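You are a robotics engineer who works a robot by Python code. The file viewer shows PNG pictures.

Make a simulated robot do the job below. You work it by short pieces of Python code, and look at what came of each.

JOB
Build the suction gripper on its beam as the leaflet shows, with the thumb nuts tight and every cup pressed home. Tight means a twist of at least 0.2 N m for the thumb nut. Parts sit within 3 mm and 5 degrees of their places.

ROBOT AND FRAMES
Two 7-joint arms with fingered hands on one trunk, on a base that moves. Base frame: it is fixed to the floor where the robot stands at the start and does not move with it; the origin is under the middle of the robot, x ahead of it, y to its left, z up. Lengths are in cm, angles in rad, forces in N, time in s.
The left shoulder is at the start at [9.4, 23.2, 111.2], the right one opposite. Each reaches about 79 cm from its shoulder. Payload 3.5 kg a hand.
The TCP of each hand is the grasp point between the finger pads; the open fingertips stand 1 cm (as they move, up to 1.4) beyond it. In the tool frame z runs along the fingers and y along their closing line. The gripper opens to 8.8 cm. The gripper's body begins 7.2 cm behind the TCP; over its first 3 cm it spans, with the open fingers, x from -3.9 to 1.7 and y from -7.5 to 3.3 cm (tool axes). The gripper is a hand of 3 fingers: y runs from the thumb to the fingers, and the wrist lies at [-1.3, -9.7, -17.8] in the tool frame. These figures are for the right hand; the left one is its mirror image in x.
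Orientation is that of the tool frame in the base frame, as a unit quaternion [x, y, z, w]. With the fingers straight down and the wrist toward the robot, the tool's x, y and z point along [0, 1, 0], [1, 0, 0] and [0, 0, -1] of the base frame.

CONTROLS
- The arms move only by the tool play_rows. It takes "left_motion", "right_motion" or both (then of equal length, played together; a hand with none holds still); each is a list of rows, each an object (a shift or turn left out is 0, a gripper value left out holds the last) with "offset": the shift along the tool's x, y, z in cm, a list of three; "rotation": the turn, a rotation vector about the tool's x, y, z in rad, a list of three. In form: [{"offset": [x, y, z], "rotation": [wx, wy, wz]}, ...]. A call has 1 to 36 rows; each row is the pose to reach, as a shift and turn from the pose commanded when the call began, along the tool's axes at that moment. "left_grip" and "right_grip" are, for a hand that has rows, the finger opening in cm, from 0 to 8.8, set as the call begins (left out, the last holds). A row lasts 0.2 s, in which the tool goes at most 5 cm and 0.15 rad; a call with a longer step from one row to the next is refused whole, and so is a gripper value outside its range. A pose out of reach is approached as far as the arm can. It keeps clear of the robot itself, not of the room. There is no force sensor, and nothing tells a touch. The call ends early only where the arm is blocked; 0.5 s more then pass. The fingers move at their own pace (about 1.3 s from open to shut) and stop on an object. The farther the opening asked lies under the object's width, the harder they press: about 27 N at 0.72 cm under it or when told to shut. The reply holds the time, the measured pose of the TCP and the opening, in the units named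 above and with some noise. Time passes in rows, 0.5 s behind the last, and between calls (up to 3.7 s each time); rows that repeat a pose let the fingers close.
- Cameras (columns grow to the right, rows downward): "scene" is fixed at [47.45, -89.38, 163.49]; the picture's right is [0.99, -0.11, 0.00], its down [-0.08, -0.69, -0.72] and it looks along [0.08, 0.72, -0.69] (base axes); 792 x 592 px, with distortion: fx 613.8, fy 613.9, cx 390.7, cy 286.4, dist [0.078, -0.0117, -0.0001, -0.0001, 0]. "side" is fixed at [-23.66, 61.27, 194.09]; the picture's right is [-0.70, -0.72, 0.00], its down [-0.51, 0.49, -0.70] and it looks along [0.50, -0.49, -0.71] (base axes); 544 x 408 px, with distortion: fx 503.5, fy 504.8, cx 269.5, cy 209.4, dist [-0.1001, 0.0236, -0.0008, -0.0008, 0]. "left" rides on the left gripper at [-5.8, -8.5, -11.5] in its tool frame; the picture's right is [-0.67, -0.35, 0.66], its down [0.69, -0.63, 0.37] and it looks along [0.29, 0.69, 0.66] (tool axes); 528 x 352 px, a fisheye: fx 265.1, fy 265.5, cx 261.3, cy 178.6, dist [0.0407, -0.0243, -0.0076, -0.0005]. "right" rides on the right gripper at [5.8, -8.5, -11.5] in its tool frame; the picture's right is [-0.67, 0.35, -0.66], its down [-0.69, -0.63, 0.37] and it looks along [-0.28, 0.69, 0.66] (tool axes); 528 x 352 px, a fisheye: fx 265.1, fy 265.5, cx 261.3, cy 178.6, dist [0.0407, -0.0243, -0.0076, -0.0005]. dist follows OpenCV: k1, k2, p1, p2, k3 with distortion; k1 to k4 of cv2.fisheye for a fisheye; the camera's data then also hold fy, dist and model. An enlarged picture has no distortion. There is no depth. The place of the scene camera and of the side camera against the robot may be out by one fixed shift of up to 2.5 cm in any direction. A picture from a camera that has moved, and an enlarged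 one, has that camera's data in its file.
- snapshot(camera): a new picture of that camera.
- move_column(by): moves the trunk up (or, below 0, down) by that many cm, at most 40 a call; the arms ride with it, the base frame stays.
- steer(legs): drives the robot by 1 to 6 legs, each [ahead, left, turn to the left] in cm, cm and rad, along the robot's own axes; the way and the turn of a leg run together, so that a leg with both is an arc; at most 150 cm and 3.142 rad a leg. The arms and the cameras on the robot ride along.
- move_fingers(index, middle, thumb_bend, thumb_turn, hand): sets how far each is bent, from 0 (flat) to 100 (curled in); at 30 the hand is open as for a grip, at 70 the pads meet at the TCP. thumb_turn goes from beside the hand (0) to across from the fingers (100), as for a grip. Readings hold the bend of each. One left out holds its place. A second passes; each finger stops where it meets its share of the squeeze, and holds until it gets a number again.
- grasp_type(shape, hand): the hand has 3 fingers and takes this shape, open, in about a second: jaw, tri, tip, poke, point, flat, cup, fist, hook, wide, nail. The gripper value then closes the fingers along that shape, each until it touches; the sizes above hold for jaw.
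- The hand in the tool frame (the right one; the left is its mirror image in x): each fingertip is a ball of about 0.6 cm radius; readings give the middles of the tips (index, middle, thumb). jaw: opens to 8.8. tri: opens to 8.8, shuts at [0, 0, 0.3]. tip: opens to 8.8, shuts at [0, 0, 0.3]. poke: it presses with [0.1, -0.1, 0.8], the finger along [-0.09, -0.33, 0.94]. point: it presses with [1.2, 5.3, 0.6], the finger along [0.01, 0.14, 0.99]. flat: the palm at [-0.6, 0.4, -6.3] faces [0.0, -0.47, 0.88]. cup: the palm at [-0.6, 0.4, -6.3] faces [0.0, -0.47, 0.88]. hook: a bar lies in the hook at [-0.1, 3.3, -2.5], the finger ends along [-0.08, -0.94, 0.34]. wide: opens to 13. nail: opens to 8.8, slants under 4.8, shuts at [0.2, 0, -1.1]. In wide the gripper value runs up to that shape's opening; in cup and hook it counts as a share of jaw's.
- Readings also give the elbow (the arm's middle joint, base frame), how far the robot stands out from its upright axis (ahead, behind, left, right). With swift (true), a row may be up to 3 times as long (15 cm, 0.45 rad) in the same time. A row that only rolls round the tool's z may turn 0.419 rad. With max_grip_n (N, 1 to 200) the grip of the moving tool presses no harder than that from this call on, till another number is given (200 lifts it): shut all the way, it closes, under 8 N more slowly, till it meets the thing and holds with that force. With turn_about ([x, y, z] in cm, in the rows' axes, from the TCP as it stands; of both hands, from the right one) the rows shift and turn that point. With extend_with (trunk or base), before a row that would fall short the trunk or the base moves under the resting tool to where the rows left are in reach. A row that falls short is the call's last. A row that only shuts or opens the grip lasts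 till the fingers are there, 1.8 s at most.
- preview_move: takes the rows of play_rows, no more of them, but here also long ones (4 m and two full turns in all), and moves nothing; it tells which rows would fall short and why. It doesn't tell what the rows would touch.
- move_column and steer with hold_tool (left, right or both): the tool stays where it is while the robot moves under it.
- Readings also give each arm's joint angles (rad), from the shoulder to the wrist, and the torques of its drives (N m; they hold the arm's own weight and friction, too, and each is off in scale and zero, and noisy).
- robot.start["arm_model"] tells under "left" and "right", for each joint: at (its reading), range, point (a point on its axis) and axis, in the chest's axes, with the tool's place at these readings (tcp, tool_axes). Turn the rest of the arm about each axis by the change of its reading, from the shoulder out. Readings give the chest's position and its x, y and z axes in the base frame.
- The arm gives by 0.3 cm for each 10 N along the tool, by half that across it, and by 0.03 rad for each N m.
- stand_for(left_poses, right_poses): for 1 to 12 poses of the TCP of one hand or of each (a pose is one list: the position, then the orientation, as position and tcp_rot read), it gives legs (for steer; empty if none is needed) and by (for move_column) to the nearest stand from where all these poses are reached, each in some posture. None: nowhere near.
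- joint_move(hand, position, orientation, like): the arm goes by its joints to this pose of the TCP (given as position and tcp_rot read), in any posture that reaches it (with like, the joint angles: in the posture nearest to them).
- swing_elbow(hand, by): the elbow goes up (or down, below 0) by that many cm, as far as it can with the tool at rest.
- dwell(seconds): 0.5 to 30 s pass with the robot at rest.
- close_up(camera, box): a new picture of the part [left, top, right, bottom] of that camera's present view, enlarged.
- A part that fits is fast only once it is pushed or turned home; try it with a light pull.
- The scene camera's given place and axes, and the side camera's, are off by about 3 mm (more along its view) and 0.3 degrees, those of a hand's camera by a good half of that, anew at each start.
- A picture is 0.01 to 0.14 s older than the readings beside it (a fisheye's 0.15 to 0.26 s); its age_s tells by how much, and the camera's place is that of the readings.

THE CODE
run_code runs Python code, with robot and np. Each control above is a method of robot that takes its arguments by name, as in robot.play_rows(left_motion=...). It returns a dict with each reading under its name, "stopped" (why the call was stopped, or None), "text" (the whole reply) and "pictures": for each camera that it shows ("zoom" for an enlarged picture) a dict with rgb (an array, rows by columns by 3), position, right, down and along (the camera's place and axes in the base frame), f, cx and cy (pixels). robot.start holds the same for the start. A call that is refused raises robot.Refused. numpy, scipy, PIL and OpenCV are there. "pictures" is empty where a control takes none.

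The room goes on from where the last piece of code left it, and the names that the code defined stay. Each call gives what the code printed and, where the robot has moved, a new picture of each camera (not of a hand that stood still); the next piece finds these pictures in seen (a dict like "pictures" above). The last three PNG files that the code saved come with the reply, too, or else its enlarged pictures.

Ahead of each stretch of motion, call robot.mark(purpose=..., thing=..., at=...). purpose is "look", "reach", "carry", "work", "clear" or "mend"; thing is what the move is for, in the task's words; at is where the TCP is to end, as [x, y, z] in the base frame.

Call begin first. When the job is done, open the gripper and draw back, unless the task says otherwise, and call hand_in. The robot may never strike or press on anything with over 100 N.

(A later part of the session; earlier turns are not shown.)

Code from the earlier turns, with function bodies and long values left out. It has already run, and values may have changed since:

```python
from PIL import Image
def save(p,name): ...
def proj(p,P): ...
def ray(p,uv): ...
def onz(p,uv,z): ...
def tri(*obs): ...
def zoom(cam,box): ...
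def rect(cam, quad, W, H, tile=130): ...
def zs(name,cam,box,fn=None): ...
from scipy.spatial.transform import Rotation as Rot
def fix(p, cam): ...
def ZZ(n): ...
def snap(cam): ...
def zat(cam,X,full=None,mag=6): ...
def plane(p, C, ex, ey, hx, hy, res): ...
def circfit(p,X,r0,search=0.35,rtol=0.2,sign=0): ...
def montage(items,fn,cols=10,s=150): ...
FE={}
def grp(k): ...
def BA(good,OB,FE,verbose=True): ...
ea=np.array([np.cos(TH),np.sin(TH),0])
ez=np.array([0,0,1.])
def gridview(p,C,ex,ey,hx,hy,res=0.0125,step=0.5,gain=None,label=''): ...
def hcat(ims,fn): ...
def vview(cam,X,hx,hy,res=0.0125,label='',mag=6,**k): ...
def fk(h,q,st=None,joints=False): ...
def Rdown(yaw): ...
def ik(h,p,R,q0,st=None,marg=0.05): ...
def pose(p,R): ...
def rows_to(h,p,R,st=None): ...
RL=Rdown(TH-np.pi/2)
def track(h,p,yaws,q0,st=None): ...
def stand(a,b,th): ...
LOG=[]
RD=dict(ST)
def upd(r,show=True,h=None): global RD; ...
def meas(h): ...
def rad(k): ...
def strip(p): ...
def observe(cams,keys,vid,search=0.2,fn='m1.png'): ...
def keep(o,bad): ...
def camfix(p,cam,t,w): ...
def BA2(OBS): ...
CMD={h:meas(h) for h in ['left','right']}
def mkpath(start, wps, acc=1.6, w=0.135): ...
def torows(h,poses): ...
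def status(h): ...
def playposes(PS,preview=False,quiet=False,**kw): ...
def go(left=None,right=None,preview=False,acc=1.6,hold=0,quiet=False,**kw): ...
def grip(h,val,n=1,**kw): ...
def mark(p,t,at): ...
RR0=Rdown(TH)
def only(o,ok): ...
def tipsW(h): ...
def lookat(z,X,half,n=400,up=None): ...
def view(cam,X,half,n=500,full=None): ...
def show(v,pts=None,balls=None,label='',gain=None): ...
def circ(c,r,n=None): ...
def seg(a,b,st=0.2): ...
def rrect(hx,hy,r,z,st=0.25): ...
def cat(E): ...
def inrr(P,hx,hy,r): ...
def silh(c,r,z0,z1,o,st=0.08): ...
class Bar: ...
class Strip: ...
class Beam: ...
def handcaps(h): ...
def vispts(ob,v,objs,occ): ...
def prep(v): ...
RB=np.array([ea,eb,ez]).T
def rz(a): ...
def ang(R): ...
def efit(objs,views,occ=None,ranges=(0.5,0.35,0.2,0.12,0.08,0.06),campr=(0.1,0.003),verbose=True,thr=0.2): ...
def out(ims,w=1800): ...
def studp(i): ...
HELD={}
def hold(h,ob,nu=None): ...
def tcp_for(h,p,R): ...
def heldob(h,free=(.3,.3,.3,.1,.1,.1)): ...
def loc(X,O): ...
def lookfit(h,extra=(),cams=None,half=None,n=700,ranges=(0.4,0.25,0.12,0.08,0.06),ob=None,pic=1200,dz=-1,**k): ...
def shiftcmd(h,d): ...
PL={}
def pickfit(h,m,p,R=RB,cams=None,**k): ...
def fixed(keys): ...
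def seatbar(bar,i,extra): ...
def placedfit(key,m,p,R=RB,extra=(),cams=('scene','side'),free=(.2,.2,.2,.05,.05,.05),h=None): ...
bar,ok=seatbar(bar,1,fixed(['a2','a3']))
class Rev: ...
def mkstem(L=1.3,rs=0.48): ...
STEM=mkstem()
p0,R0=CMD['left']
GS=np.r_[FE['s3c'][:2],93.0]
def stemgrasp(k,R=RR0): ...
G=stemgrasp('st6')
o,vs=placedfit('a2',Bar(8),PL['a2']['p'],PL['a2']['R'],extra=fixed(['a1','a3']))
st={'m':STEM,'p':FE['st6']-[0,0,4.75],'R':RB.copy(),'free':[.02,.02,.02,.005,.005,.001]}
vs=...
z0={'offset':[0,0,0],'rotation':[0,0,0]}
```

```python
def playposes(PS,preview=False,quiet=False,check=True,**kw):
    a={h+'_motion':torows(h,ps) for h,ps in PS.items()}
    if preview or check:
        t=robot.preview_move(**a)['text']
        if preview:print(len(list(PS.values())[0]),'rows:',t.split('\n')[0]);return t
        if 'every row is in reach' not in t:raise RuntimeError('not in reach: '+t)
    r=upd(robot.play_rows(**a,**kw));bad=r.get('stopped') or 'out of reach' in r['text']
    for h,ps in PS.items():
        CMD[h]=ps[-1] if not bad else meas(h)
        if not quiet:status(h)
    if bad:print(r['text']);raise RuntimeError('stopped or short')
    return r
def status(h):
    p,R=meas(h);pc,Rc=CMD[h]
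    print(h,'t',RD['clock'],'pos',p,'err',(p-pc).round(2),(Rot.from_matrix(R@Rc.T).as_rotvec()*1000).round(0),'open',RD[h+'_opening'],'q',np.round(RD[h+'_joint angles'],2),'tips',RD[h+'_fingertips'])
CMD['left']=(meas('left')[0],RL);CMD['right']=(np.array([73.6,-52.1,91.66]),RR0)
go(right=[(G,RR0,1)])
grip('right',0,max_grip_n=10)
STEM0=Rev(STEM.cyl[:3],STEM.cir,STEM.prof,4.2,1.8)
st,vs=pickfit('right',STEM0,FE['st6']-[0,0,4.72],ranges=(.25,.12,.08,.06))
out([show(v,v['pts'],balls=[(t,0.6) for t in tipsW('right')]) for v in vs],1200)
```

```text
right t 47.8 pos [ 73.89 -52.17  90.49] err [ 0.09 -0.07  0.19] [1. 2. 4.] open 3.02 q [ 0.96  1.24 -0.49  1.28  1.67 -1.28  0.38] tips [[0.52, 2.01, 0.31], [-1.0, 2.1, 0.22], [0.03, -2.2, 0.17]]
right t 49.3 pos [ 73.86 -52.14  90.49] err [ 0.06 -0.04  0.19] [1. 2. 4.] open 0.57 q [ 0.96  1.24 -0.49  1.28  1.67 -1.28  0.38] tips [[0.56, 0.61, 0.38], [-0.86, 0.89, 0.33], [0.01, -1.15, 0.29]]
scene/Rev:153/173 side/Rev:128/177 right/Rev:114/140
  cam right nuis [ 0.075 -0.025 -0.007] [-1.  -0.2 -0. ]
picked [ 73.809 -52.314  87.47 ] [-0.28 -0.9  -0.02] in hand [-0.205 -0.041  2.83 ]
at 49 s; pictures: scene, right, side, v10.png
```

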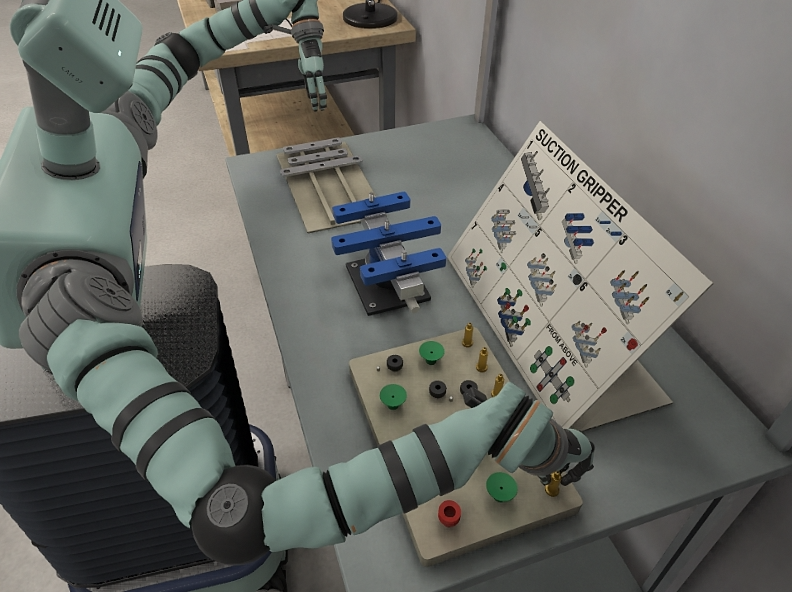

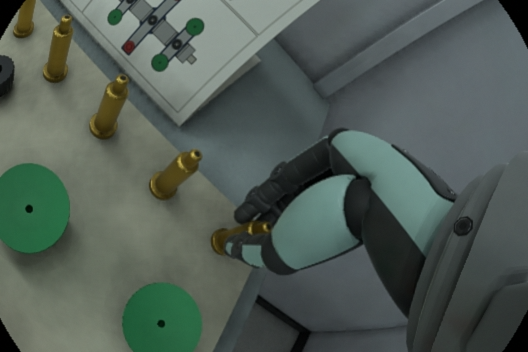

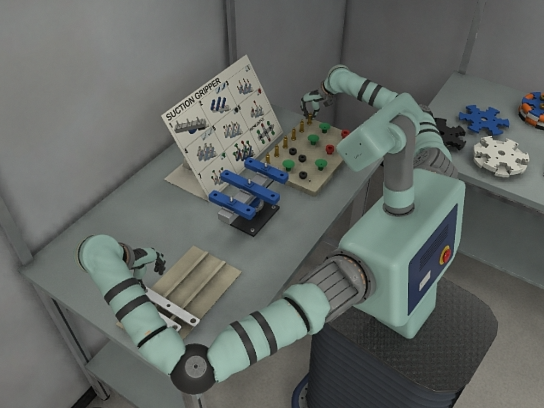

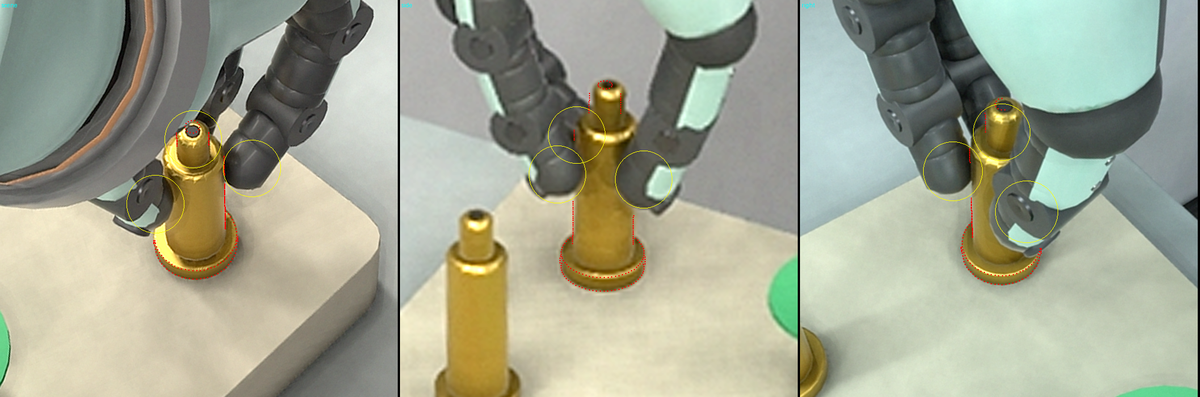

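```python
def holep(k,s):o=PL[k];return o['p']+o['R']@np.array([s*o['m'].L,0,1.75])
def upright(h,p,R0=None):
    # tool pose that sets the held round part upright at p, with the least turn from R0
    m,pl,Rl=HELD[h];R0=CMD[h][1] if R0 is None else R0;a=R0@Rl[:,2];w=np.cross(a,ez);s=np.linalg.norm(w)
    Rt=Rot.from_rotvec(w/max(s,1e-9)*np.arcsin(min(s,1))).as_matrix()@R0;return p-Rt@pl,Rt
HP=holep('a1',1)
pT,RT=upright('right',HP+[0,0,2.6]);p0,R0=CMD['right']
mark('carry','brass stem',pT-[0,0,2.6])
go(right=[(p0+[0,0,2],R0,0.9),(np.r_[p0[:2],106],R0,4,7),(np.r_[pT[:2],107],RT,4.6,3),(pT,RT,1.2)],hold=1)
ob=heldob('right',(.3,.3,.3,.1,.1,.001));ob['m']=STEM0
st,nu=lookfit('right',fixed(['a1','a2']),ob=ob,half=5,pic=1800)
def tilt(o):return np.degrees(RB.T@o['R'][:,2])[:2].round(2)
print(loc(st['p'],HP),tilt(st),st['sd'])
```

```text
right t 55.1 pos [ 60.25   1.54 103.02] err [ 0.08 -0.18  0.05] [ 1. -1.  1.] open 0.41 q [ 1.88  0.38 -1.09  1.41  1.67 -1.94  1.88] tips [[0.43, 0.22, 0.18], [-1.02, 1.01, 0.45], [0.02, -0.76, 0.25]]
scene/Rev:165/215 scene/Bar:117/133 side/Rev:111/157 side/Beam:50/63 side/Bar:110/134 side/Bar:53/75 right/Rev:101/129 right/Beam:23/30 right/Bar:101/116 right/Bar:68/74
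  cam right nuis [-0.089 -0.041  0.148] [ 5.5 -6.3  3.2]
[-0.057 -0.034  2.519] [ 2.89 -4.84] [0.004 0.005 0.005 0.003 0.003 0.001]
at 55 s; pictures: scene, right, side, v11.png
```

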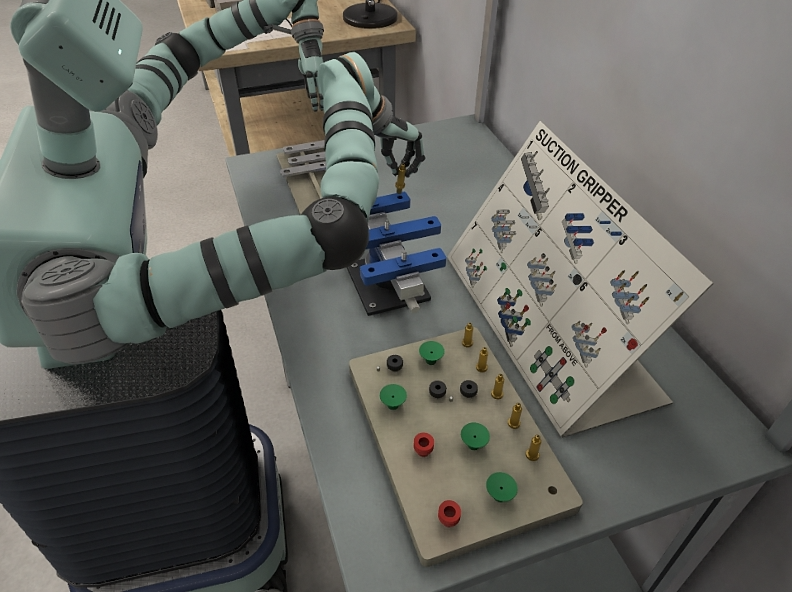

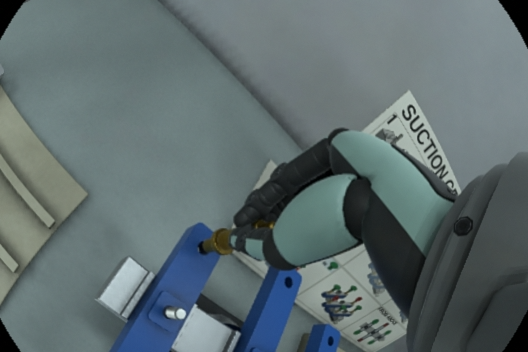

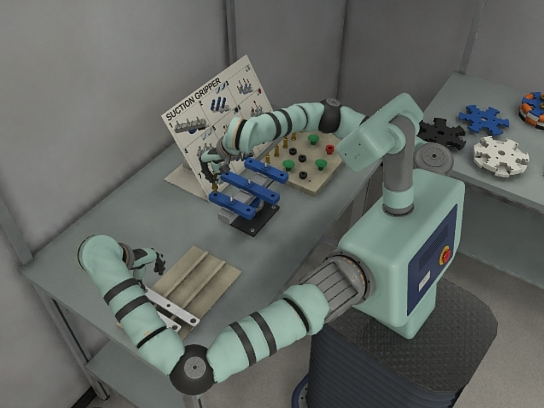

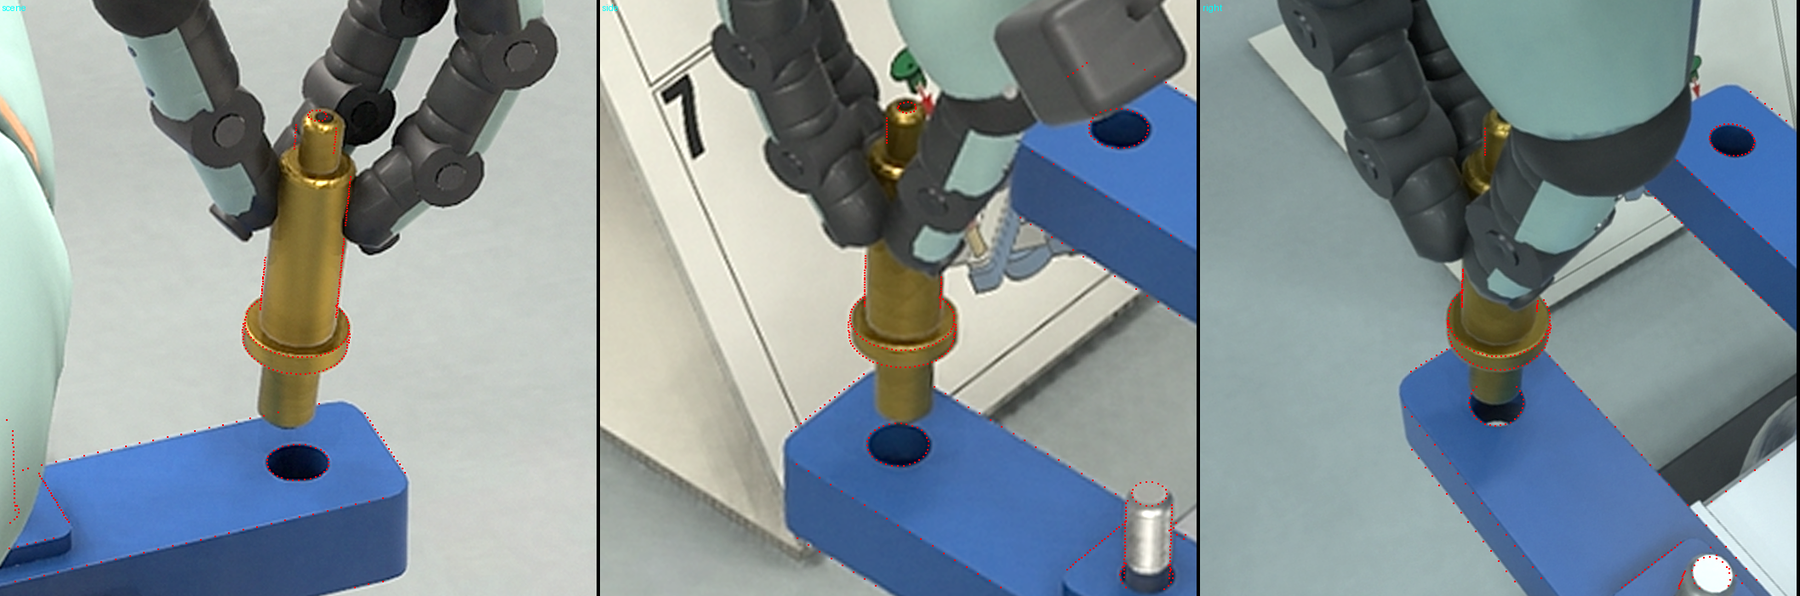

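```python
best=[]
for L in [1.45,1.5,1.55,1.6,1.65]:
    m=mkstem(L);m.cir=m.cir+[(.47,-L+.08)];ob=dict(st,m=m)
    V=[view(c,st['p']+[0,0,1],4.2,600) for c in['scene','side']] if not best else V
    efit([ob],V,handcaps('right'),ranges=(.06,.05),verbose=False);best.append((ob['score'],L))
print(best);LS=max(best)[1]
STEM=mkstem(LS);STEM.cir=STEM.cir+[(.47,-LS+.08)];st['m']=STEM
hold('right',st);pT,RT=upright('right',HP+[0,0,LS+0.3])
go(right=[(pT,RT,0.4)],hold=1,acc=1.0)
SF=(.3,.3,.3,.1,.1,.001)
st,nu=lookfit('right',fixed(['a1','a2']),ob=heldob('right',SF),half=4.5,ranges=(.25,.12,.08,.06))
def tipoff(o,T,L):return loc(o['p']-L*o['R'][:,2],T)
print(tipoff(st,HP,LS),tilt(st))
```

```text
[(np.float64(361.7300487157553), 1.45), (np.float64(387.9587219520817), 1.5), (np.float64(387.1075831107461), 1.55), (np.float64(367.8404240338323), 1.6), (np.float64(364.59315446835984), 1.65)]
right t 56.2 pos [ 60.04   1.79 102.18] err [ 0.02 -0.18 -0.04] [3. 0. 3.] open 0.3 q [ 1.9   0.35 -1.14  1.42  1.64 -1.98  1.91] tips [[0.49, 0.26, 0.23], [-1.02, 1.01, 0.45], [0.02, -0.76, 0.25]]
scene/Rev:213/252 scene/Bar:104/109 side/Rev:139/191 side/Beam:32/35 side/Bar:98/119 side/Bar:14/57 right/Rev:129/146 right/Beam:25/25 right/Bar:65/96 right/Bar:65/65
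  cam right nuis [-0.013 -0.056  0.169] [-1.4 -3.9  3.8]
[-0.075 -0.227  0.289] [1.57 0.56]
at 56 s; pictures: scene, right, side, v12.png
```

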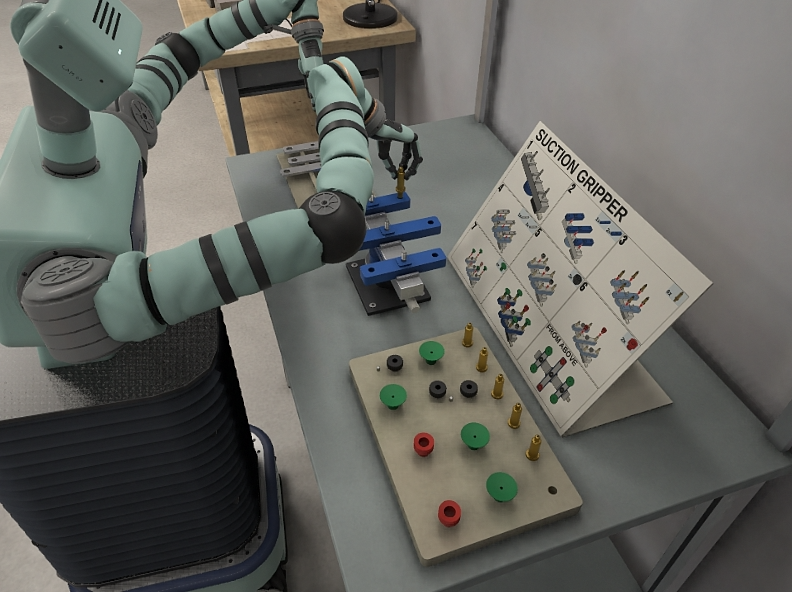

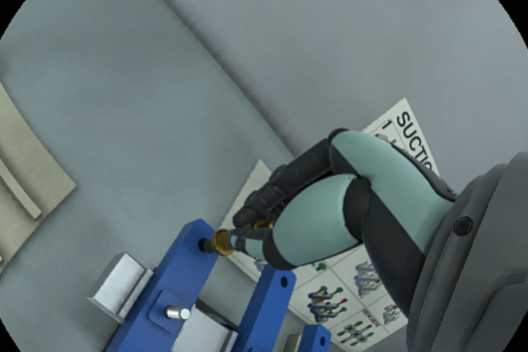

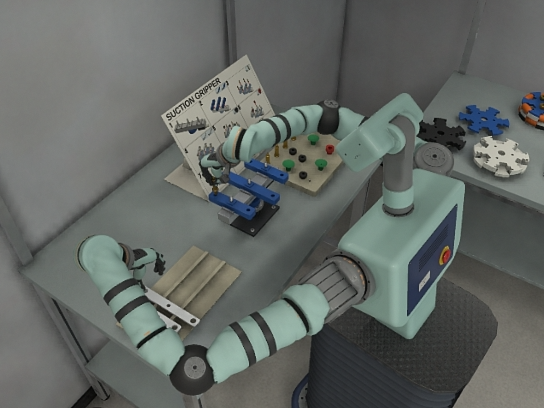

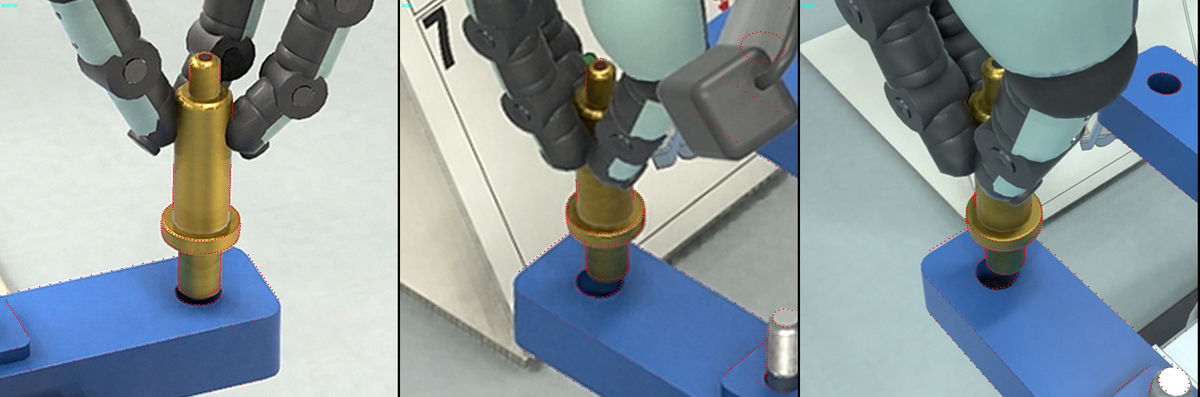

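```python
def inhand(h,ob,nu):
    p,R=meas(h);n=nu[h];R=Rot.from_rotvec(n[3:]).as_matrix()@R;p=p+n[:3]
    return (R.T@(ob['p']-p)).round(2),np.degrees(R.T@ob['R'][:,2])[:2].round(1)
Rm=Rot.from_quat(LOG[-2]['right_tcp_rot']).as_matrix();print('before',Rm.T@(HP+RB@[-0.057,-0.034,2.519]-[60.16,1.50,103.17]))
print('now',inhand('right',st,nu))
hold('right',st);pT,RT=upright('right',HP+[0,0,LS+0.15])
go(right=[(pT,RT,0.4)],hold=0,acc=1.0)
st,nu=lookfit('right',fixed(['a1','a2']),ob=heldob('right',SF),half=4.5,ranges=(.25,.12,.08,.06))
print(tipoff(st,HP,LS),tilt(st),inhand('right',st,nu))
```

```text
before [-0.033 -0.043  3.116]
now (array([-0.21, -0.11,  3.05]), array([-4. ,  3.8]))
right t 56.9 pos [ 59.94   2.08 102.13] err [ 0.01 -0.06  0.04] [-1. -3.  1.] open 0.3 q [ 1.9   0.35 -1.14  1.44  1.61 -1.97  1.93] tips [[0.49, 0.26, 0.23], [-1.02, 1.01, 0.45], [0.02, -0.76, 0.25]]
scene/Rev:228/252 scene/Bar:106/113 side/Rev:144/190 side/Beam:30/35 side/Bar:102/117 side/Bar:5/55 right/Rev:75/165 right/Beam:5/26 right/Bar:18/96 right/Bar:2/63
  cam right nuis [ 0.101  0.017 -0.115] [-0.3 -0.1  0.4]
[0.004 0.123 0.176] [0.03 0.03] (array([-0.26, -0.23,  2.82]), array([-4.1,  3.7]))
at 57 s; pictures: scene, right, side, v13.png
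```

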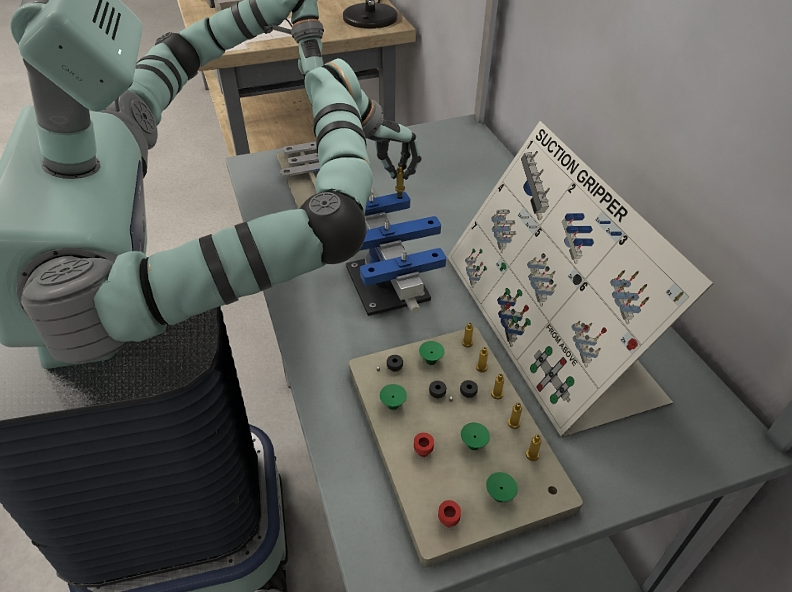

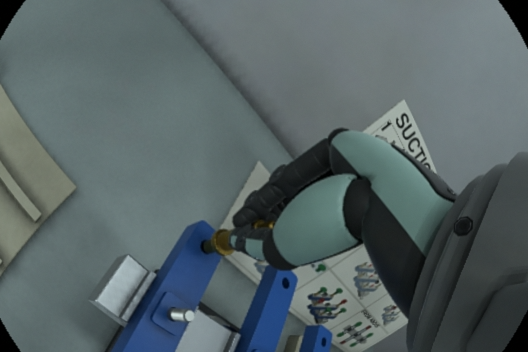

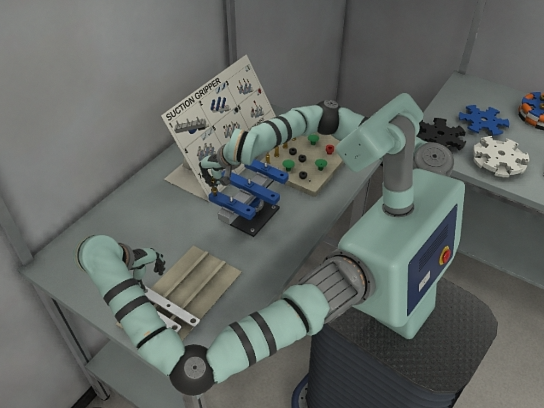

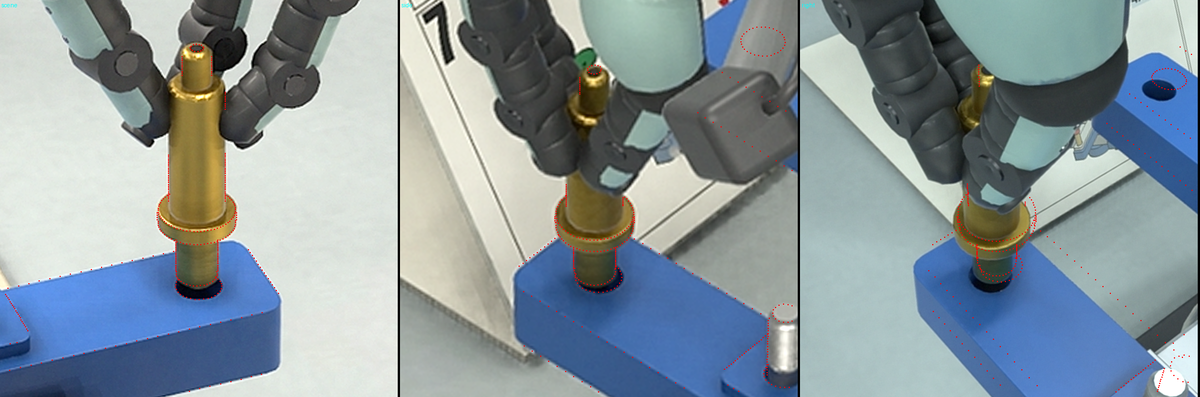

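```python
print(robot.snapshot(camera='right')['text'],seen['right']['age_s'],seen['scene']['age_s'],seen['side']['age_s'])
st,nu=lookfit('right',fixed(['a1','a2']),ob=dict(st),half=4.5,ranges=(.4,.3,.25,.12,.08,.06),campr=(.2,.004))
print(tipoff(st,HP,LS),tilt(st),inhand('right',st,nu))
```

```text
taken 0.201 0.046 0.024
scene/Rev:223/252 scene/Bar:107/112 side/Rev:145/190 side/Beam:32/33 side/Bar:100/118 side/Bar:4/54 right/Rev:37/148 right/Beam:25/25 right/Bar:84/89 right/Bar:66/66
  cam right nuis [ 0.026 -0.206  0.296] [-3.9  4.3  0.5]
[-0.004  0.124  0.171] [0.08 0.11] (array([-0.02, -0.12,  3.23]), array([-4.1,  3.5]))
at 57 s; pictures: v14.png
```

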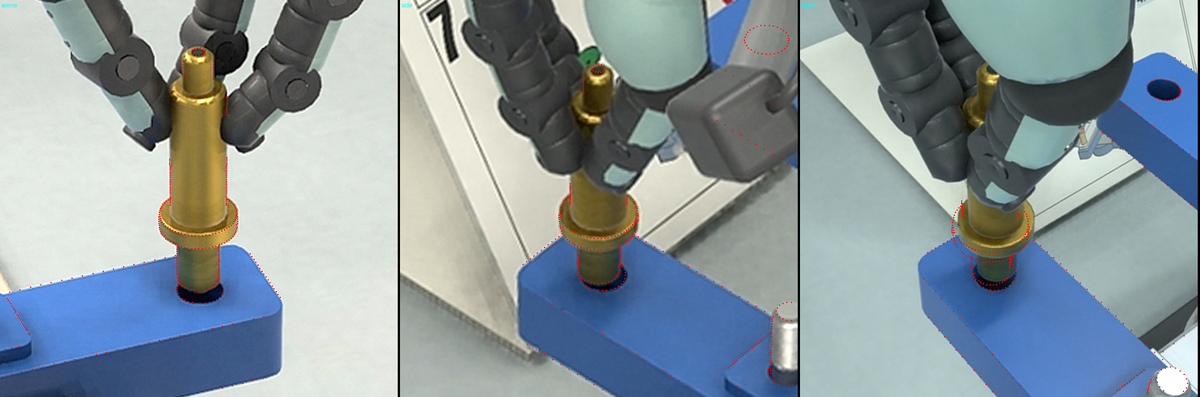

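```python
upd(robot.dwell(seconds=0.5));status('right')
st,nu=lookfit('right',fixed(['a1','a2']),ob=dict(st),half=4.5,ranges=(.4,.3,.25,.12,.08,.06),campr=(.2,.004))
print(tipoff(st,HP,LS),tilt(st),inhand('right',st,nu))
```

```text
right t 57.4 pos [ 59.96   2.07 102.14] err [ 0.03 -0.07  0.05] [-1. -3.  1.] open 0.3 q [ 1.9   0.35 -1.14  1.44  1.61 -1.97  1.93] tips [[0.49, 0.26, 0.23], [-1.02, 1.01, 0.45], [0.02, -0.76, 0.25]]
scene/Rev:222/252 scene/Bar:106/111 side/Rev:159/192 side/Beam:31/33 side/Bar:99/118 side/Bar:4/54 right/Rev:141/153 right/Beam:28/28 right/Bar:89/93 right/Bar:65/65
  cam right nuis [-0.001 -0.074  0.207] [ 5.2 -4.3  2.2]
[0.016 0.119 0.161] [0.16 0.21] (array([-0.17, -0.15,  3.17]), array([-3.6,  4.2]))
at 57 s; pictures: scene, side, v15.png
```

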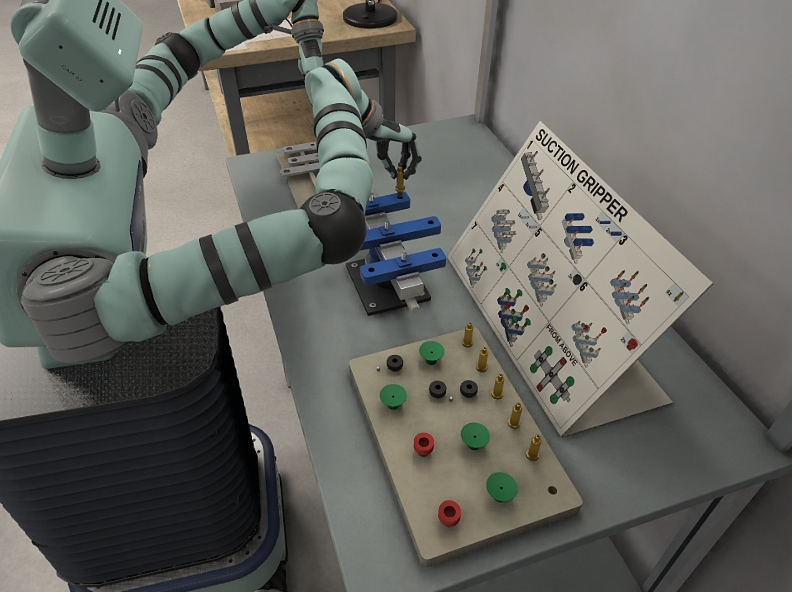

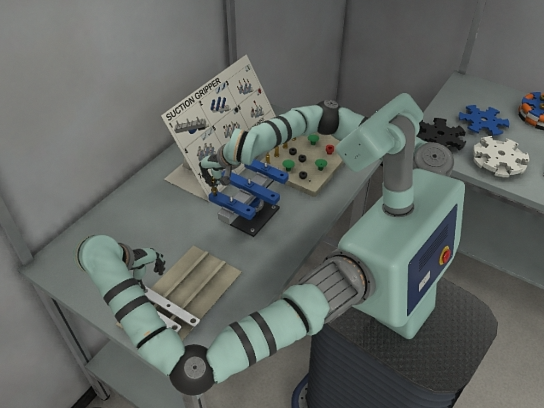

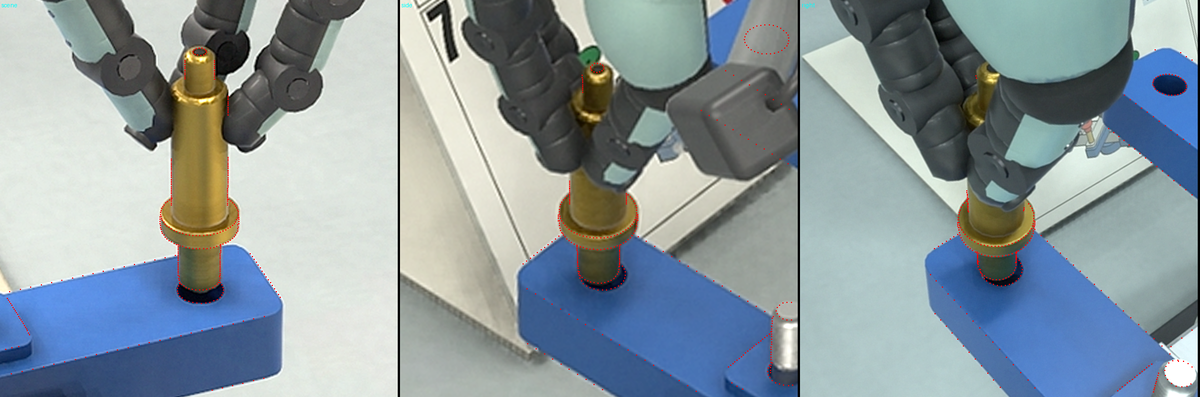

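```python
hold('right',st);pT,RT=upright('right',HP+[0,0,LS+0.12])
go(right=[(pT,RT,0.3,0.05),(pT-[0,0,0.7],RT,0.35)],acc=1.0)
st,nu=lookfit('right',fixed(['a1','a2']),ob=heldob('right',SF),half=4.5,cams=['scene','side'],pic=800)
print(tipoff(st,HP,LS),tilt(st))
```

```text
right t 58.2 pos [ 59.89   1.89 101.31] err [-0.04 -0.11 -0.04] [-5. -1.  1.] open 0.3 q [ 1.88  0.35 -1.15  1.45  1.59 -1.96  1.94] tips [[0.49, 0.26, 0.23], [-1.02, 1.01, 0.45], [0.02, -0.76, 0.25]]
scene/Rev:188/206 scene/Bar:109/119 side/Rev:113/145 side/Beam:30/35 side/Bar:106/132 side/Bar:6/34
[ 0.011 -0.042 -0.592] [ 0.04 -0.09]
at 58 s; pictures: scene, right, side, v16.png
```

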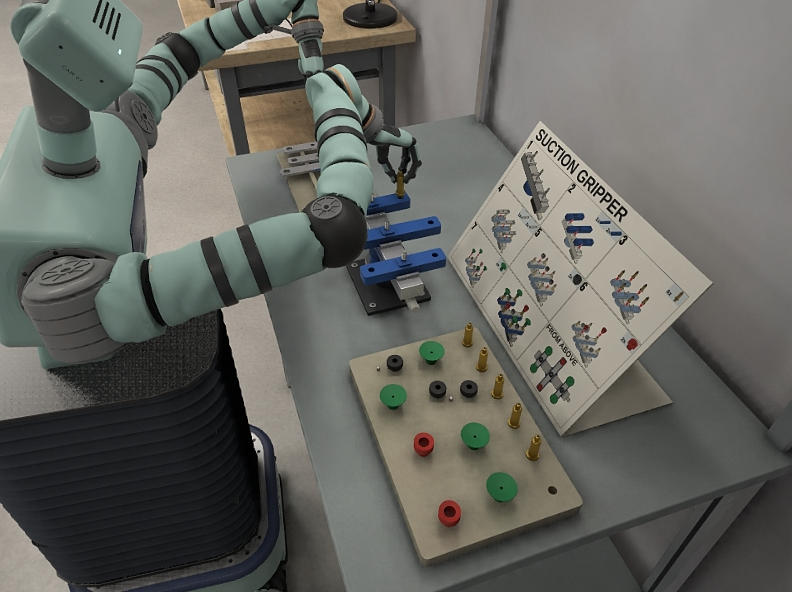

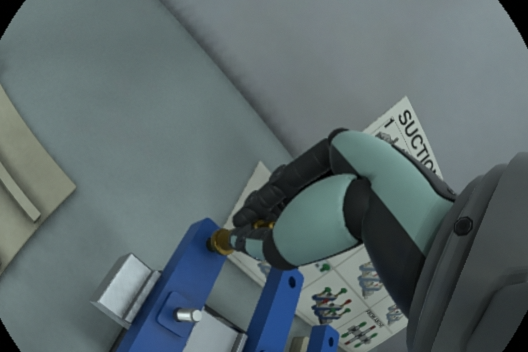

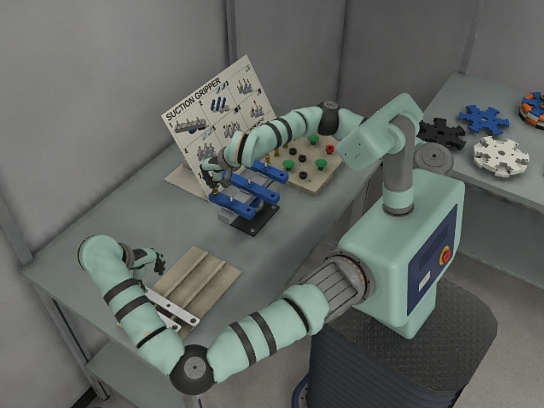

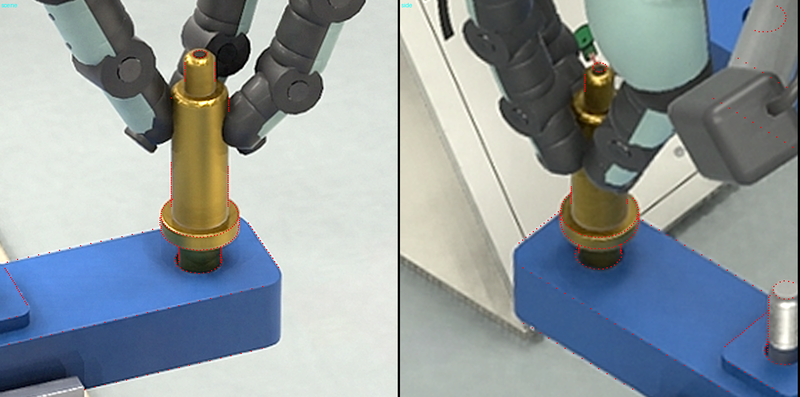

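```python
def stemdown(st,HP):
    hold('right',st);pT,RT=upright('right',HP+[0,0,0.06]);go(right=[(pT,RT,0.5)],quiet=True)
def release_to(h,thing,op,nxt,G,RG,up=6.5,via=None,zt=106):
    p0,R0=CMD[h];mark('clear',thing,p0);grip(h,op,quiet=True)
    mark('reach',nxt,G)
    go(**{h:[(np.r_[p0[:2],max(zt,p0[2]+up)],R0,3,3),(np.r_[G[:2],zt-2],RG,4.6,7),(G+[0,0,3.5],RG,3.5),(G,RG,1.3)]})
def stemfit(key,HP,extra,h=None):
    o,vs=placedfit(key,STEM0,HP,extra=extra,free=(.1,.1,.2,.05,.05,.001),h=h);print(key,loc(o['p'],HP),tilt(o));return o,vs
stemdown(st,HP)
shiftcmd('right',[0,-0.12,0.18])
G=stemgrasp('st5')
release_to('right','brass stem',3.0,'brass stem',G,RR0)
o,vs=stemfit('t1f',HP,fixed(['a1']))
grip('right',0.35,max_grip_n=200)
st,v2=pickfit('right',STEM0,FE['st5']-[0,0,4.72],ranges=(.25,.12,.08,.06))
out([show(vs[0],vs[0]['pts'])]+[show(v,v['pts'],balls=[(t,0.5) for t in tipsW('right')]) for v in v2],1400)
```

```text
right t 65.4 pos [ 72.82 -47.05  90.22] err [ 0.21 -0.2  -0.08] [-3. -0.  2.] open 3.04 q [ 1.    1.27 -0.6   1.46  1.6  -1.25  0.6 ] tips [[0.49, 1.95, 0.27], [-0.87, 2.07, 0.36], [-0.06, -2.26, 0.13]]
scene/Rev:245/251 scene/Bar:76/76 side/Rev:231/252 side/Beam:28/29 side/Bar:83/101
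t1f [-0.028 -0.051  0.005] [ 0.04 -0.18]
right t 67.1 pos [ 72.82 -47.02  90.25] err [ 0.21 -0.17 -0.05] [-1. -2.  2.] open 0.59 q [ 1.    1.27 -0.6   1.46  1.6  -1.25  0.6 ] tips [[0.37, 0.21, 0.08], [-0.97, 0.9, 0.52], [0.19, -0.68, 0.06]]
scene/Rev:154/199 side/Rev:123/161 right/Rev:99/130
  cam right nuis [ 0.004 -0.053  0.024] [ 0.5 -0.4 -0. ]
picked [ 72.653 -47.132  87.524] [ 1.39 -0.    0.29] in hand [-0.284 -0.018  2.776]
at 67 s; pictures: scene, right, side, v17.png
```

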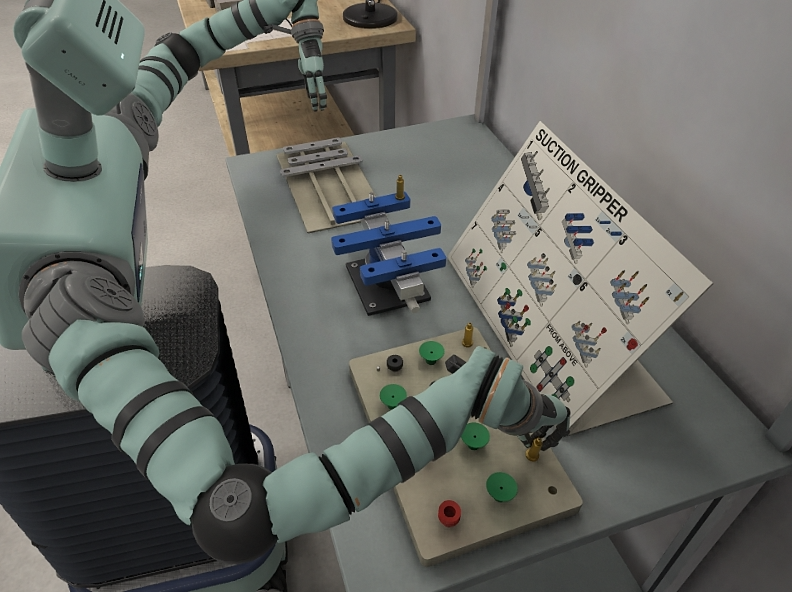

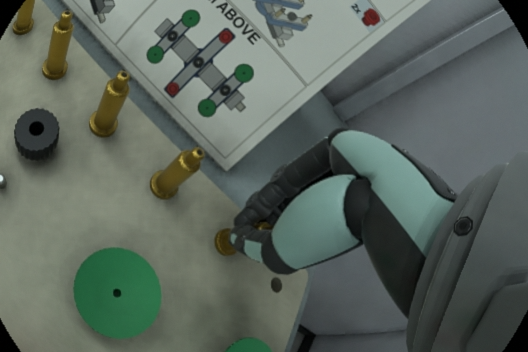

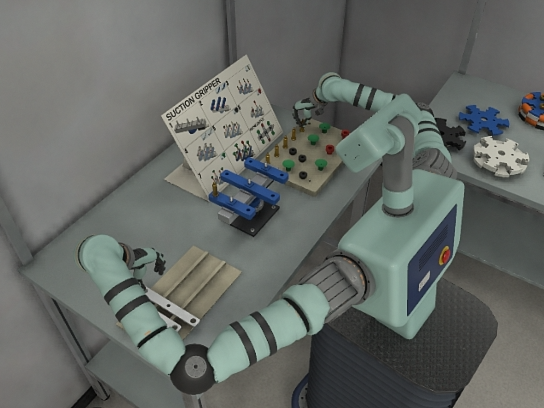

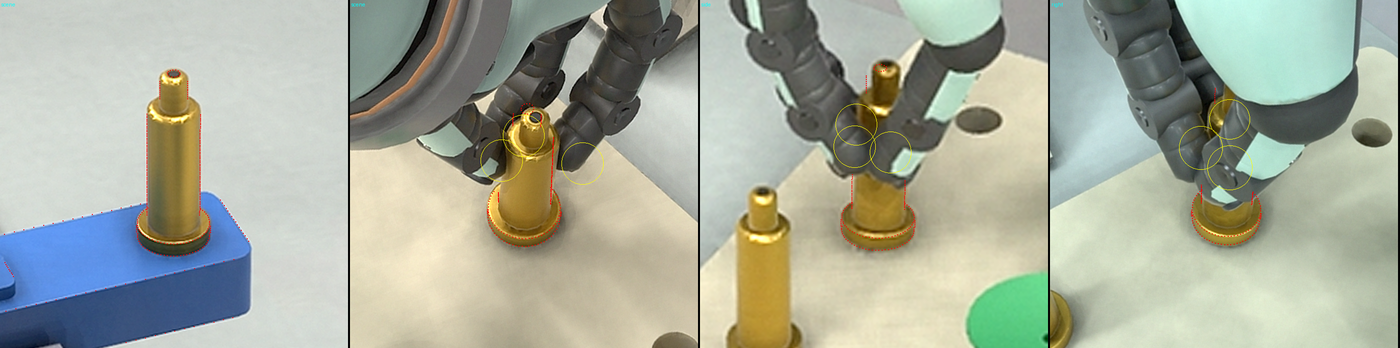

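```python
ob=dict(st,free=[.2,.2,.2,.1,.1,.001]);ob['R']=Rot.from_rotvec(ea*0.06).as_matrix()@RB
vs,nu=efit([ob],[view(c,ob['p']+[0,0,2.5],3.2,600) for c in['scene','side','right']],handcaps('right')*[1,1,1,0.8],ranges=(.3,.2,.12,.08,.06))
print(ob['p']-FE['st5'],tilt(ob),inhand('right',ob,nu),RD['right_bend'],RD['right_joint torques'])
out([show(v,v['pts']) for v in vs],1800)
```

```text
scene/Rev:185/206 side/Rev:112/172 right/Rev:111/149
  cam right nuis [ 0.037 -0.055 -0.021] [ 2.4 -1.4 -0.2]
[-0.056 -0.063 -4.649] [ 0.27 -4.93] (array([ 0.02, -0.22,  2.71]), array([-4.9,  0.4])) [72.0, 67.0, 67.0, 100.0] [11.12, 8.91, 5.53, 0.81, -0.15, 0.21, 0.03]
at 67 s; pictures: v18.png
```

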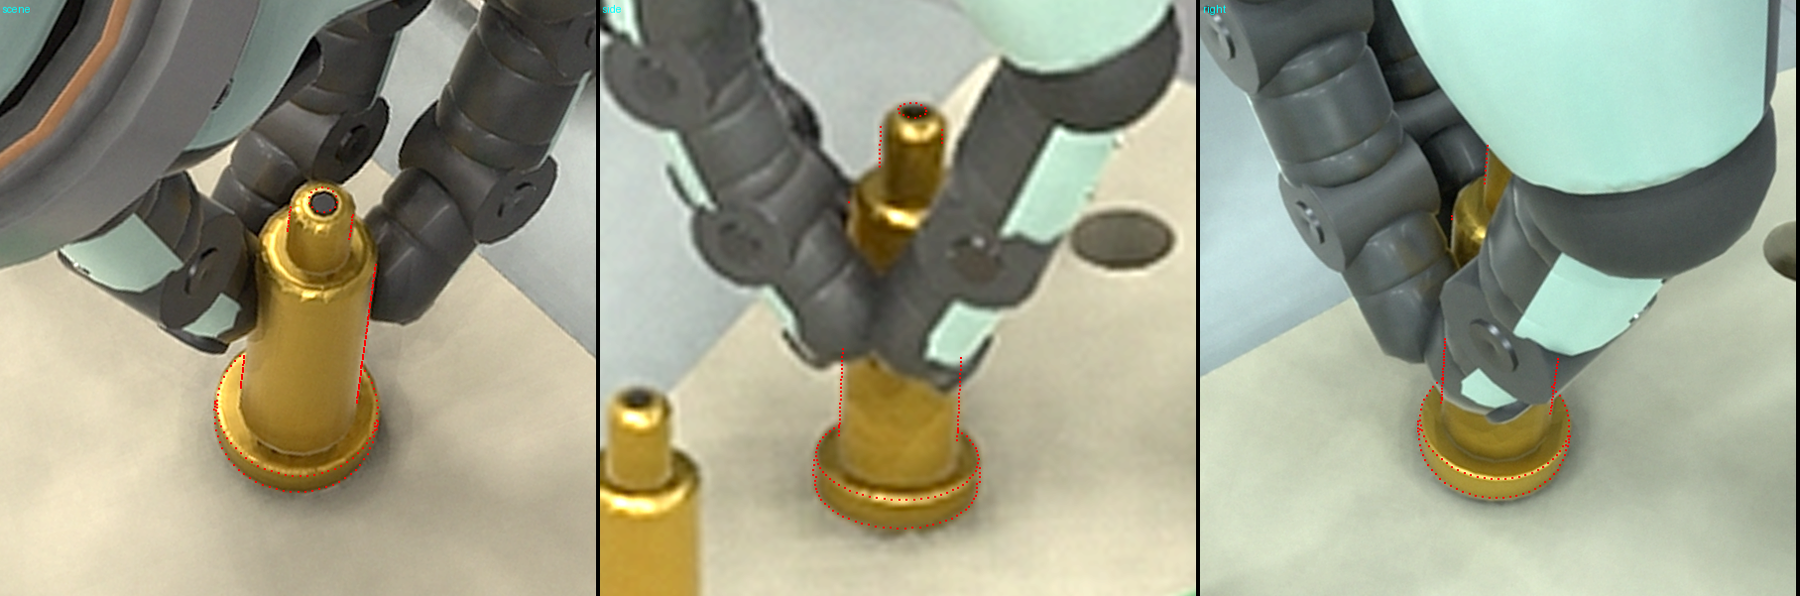

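```python
CMD['right']=(meas('right')[0]+[0.02,-0.04,0],RR0)
def stemgrasp(k,R=RR0):return np.r_[FE[k][:2],90.3]-R@np.array([-0.15,0.0,0])
G=stemgrasp('st5');mark('mend','brass stem',G)
playposes({'right':[CMD['right']]*2+[(G,RR0)]*1},right_grip=1.9,max_grip_n=10)
print(RD['right_bend'])
r=upd(robot.move_fingers(index=67,middle=68,thumb_bend=68,hand='right'));status('right');print(RD['right_bend'])
ob={'m':STEM0,'p':FE['st5']-[0,0,4.72],'R':RB.copy(),'free':[.2,.2,.2,.1,.1,.001]}
vs,nu=efit([ob],[view(c,ob['p']+[0,0,2.5],3.2,600) for c in['scene','side','right']],handcaps('right')*[1,1,1,0.8],ranges=(.3,.2,.12,.08,.06))
print(ob['p']-FE['st5'],tilt(ob),inhand('right',ob,nu))
out([show(v,v['pts']) for v in vs],1400)
```

```text
right t 68.8 pos [ 72.64 -46.67  90.15] err [-0.03  0.22 -0.15] [-3. -0.  2.] open 1.83 q [ 1.    1.27 -0.6   1.48  1.59 -1.26  0.62] tips [[0.46, 1.48, 0.44], [-1.03, 1.63, 0.34], [0.13, -1.63, 0.29]]
[62.0, 61.0, 62.0, 100.0]
right t 70.1 pos [ 72.65 -46.65  90.18] err [-0.02  0.24 -0.12] [-1. -2.  2.] open 0.44 q [ 1.    1.27 -0.6   1.48  1.59 -1.26  0.62] tips [[0.5, 0.95, 0.35], [-0.9, 0.78, 0.31], [0.11, -1.01, 0.29]]
[67.0, 69.0, 68.0, 100.0]
scene/Rev:147/206 side/Rev:93/206 right/Rev:102/172
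  cam right nuis [-0.095  0.013 -0.014] [ 0.   0.2 -0. ]
[-0.104 -0.116 -4.629] [2.44 3.08] (array([-0.51, -0.08,  2.63]), array([3. , 2.5]))
at 70 s; pictures: scene, side, v19.png
```

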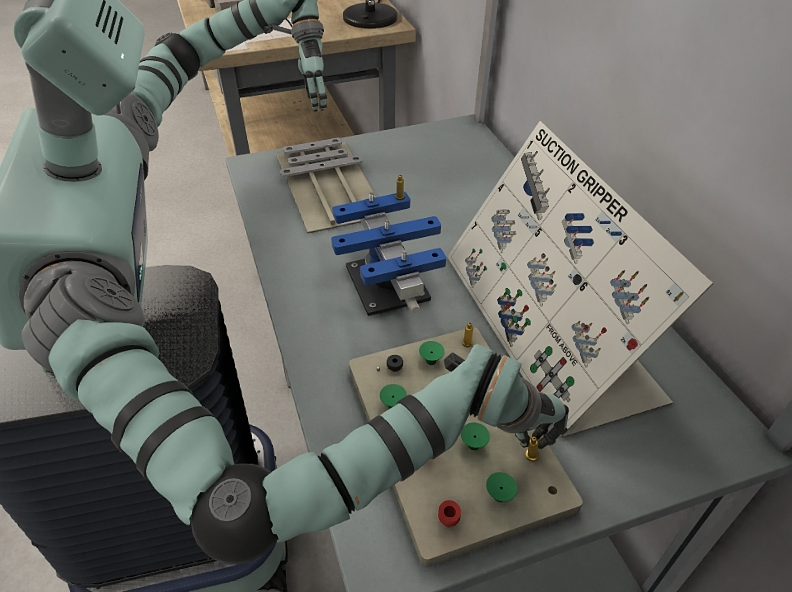

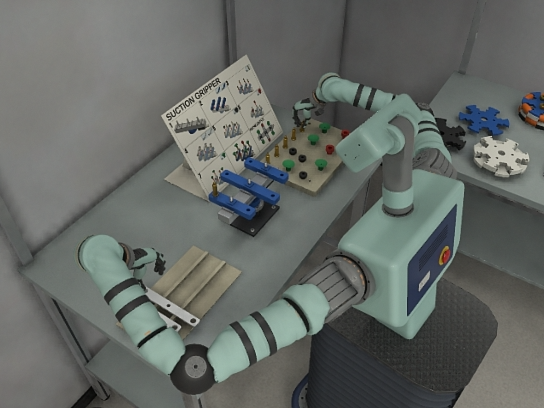

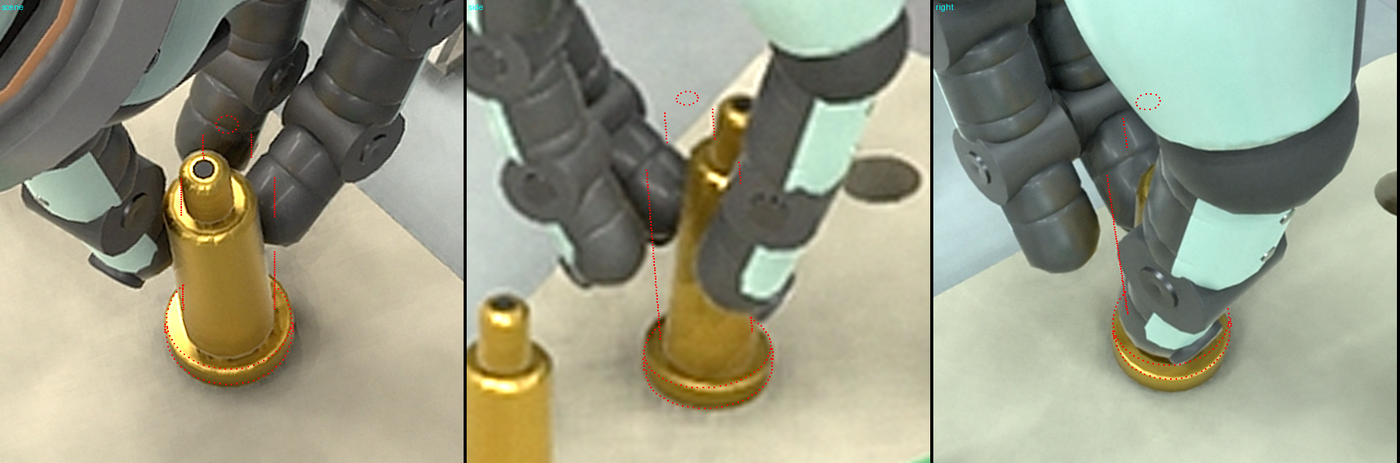

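```python
def multifit(ob,V,occ,extra=(),tilts=(0,0.07,0.14),**k):
    V=[prep(v) for v in V if v is not None];best=None
    for t in tilts:
        for a in (np.arange(6)*np.pi/3 if t else [0]):
            o=dict(ob);o['R']=Rot.from_rotvec([t*np.cos(a),t*np.sin(a),0]).as_matrix()@ob['R']
            efit([o]+list(extra),V,occ,verbose=False,ranges=(.25,.12,.06),**k)
            if best is None or o['score']>best['score']:best=o
    vs,nu=efit([best]+list(extra),V,occ,ranges=(.12,.08,.06),**k);return best,vs,nu
ob={'m':STEM0,'p':FE['st5']-[0,0,4.72],'R':RB.copy(),'free':[.2,.2,.2,.1,.1,.001]}
V=[view(c,ob['p']+[0,0,2.5],3.2,600) for c in['scene','side','right']]
ob,vs,nu=multifit(ob,V,handcaps('right')*[1,1,1,0.8])
print(ob['p']-FE['st5'],tilt(ob),inhand('right',ob,nu))
out([show(v,v['pts'],balls=[(t,0.5) for t in tipsW('right')]) for v in vs],1800)
```

```text
scene/Rev:195/210 side/Rev:148/193 right/Rev:97/151
  cam right nuis [ 0.027 -0.038  0.039] [-1.5  0.4 -0.1]
[-0.054 -0.079 -4.629] [-6.82 -0.92] (array([-0.4 , -0.13,  2.68]), array([-1.1, -6.8]))
at 70 s; pictures: v20.png
```

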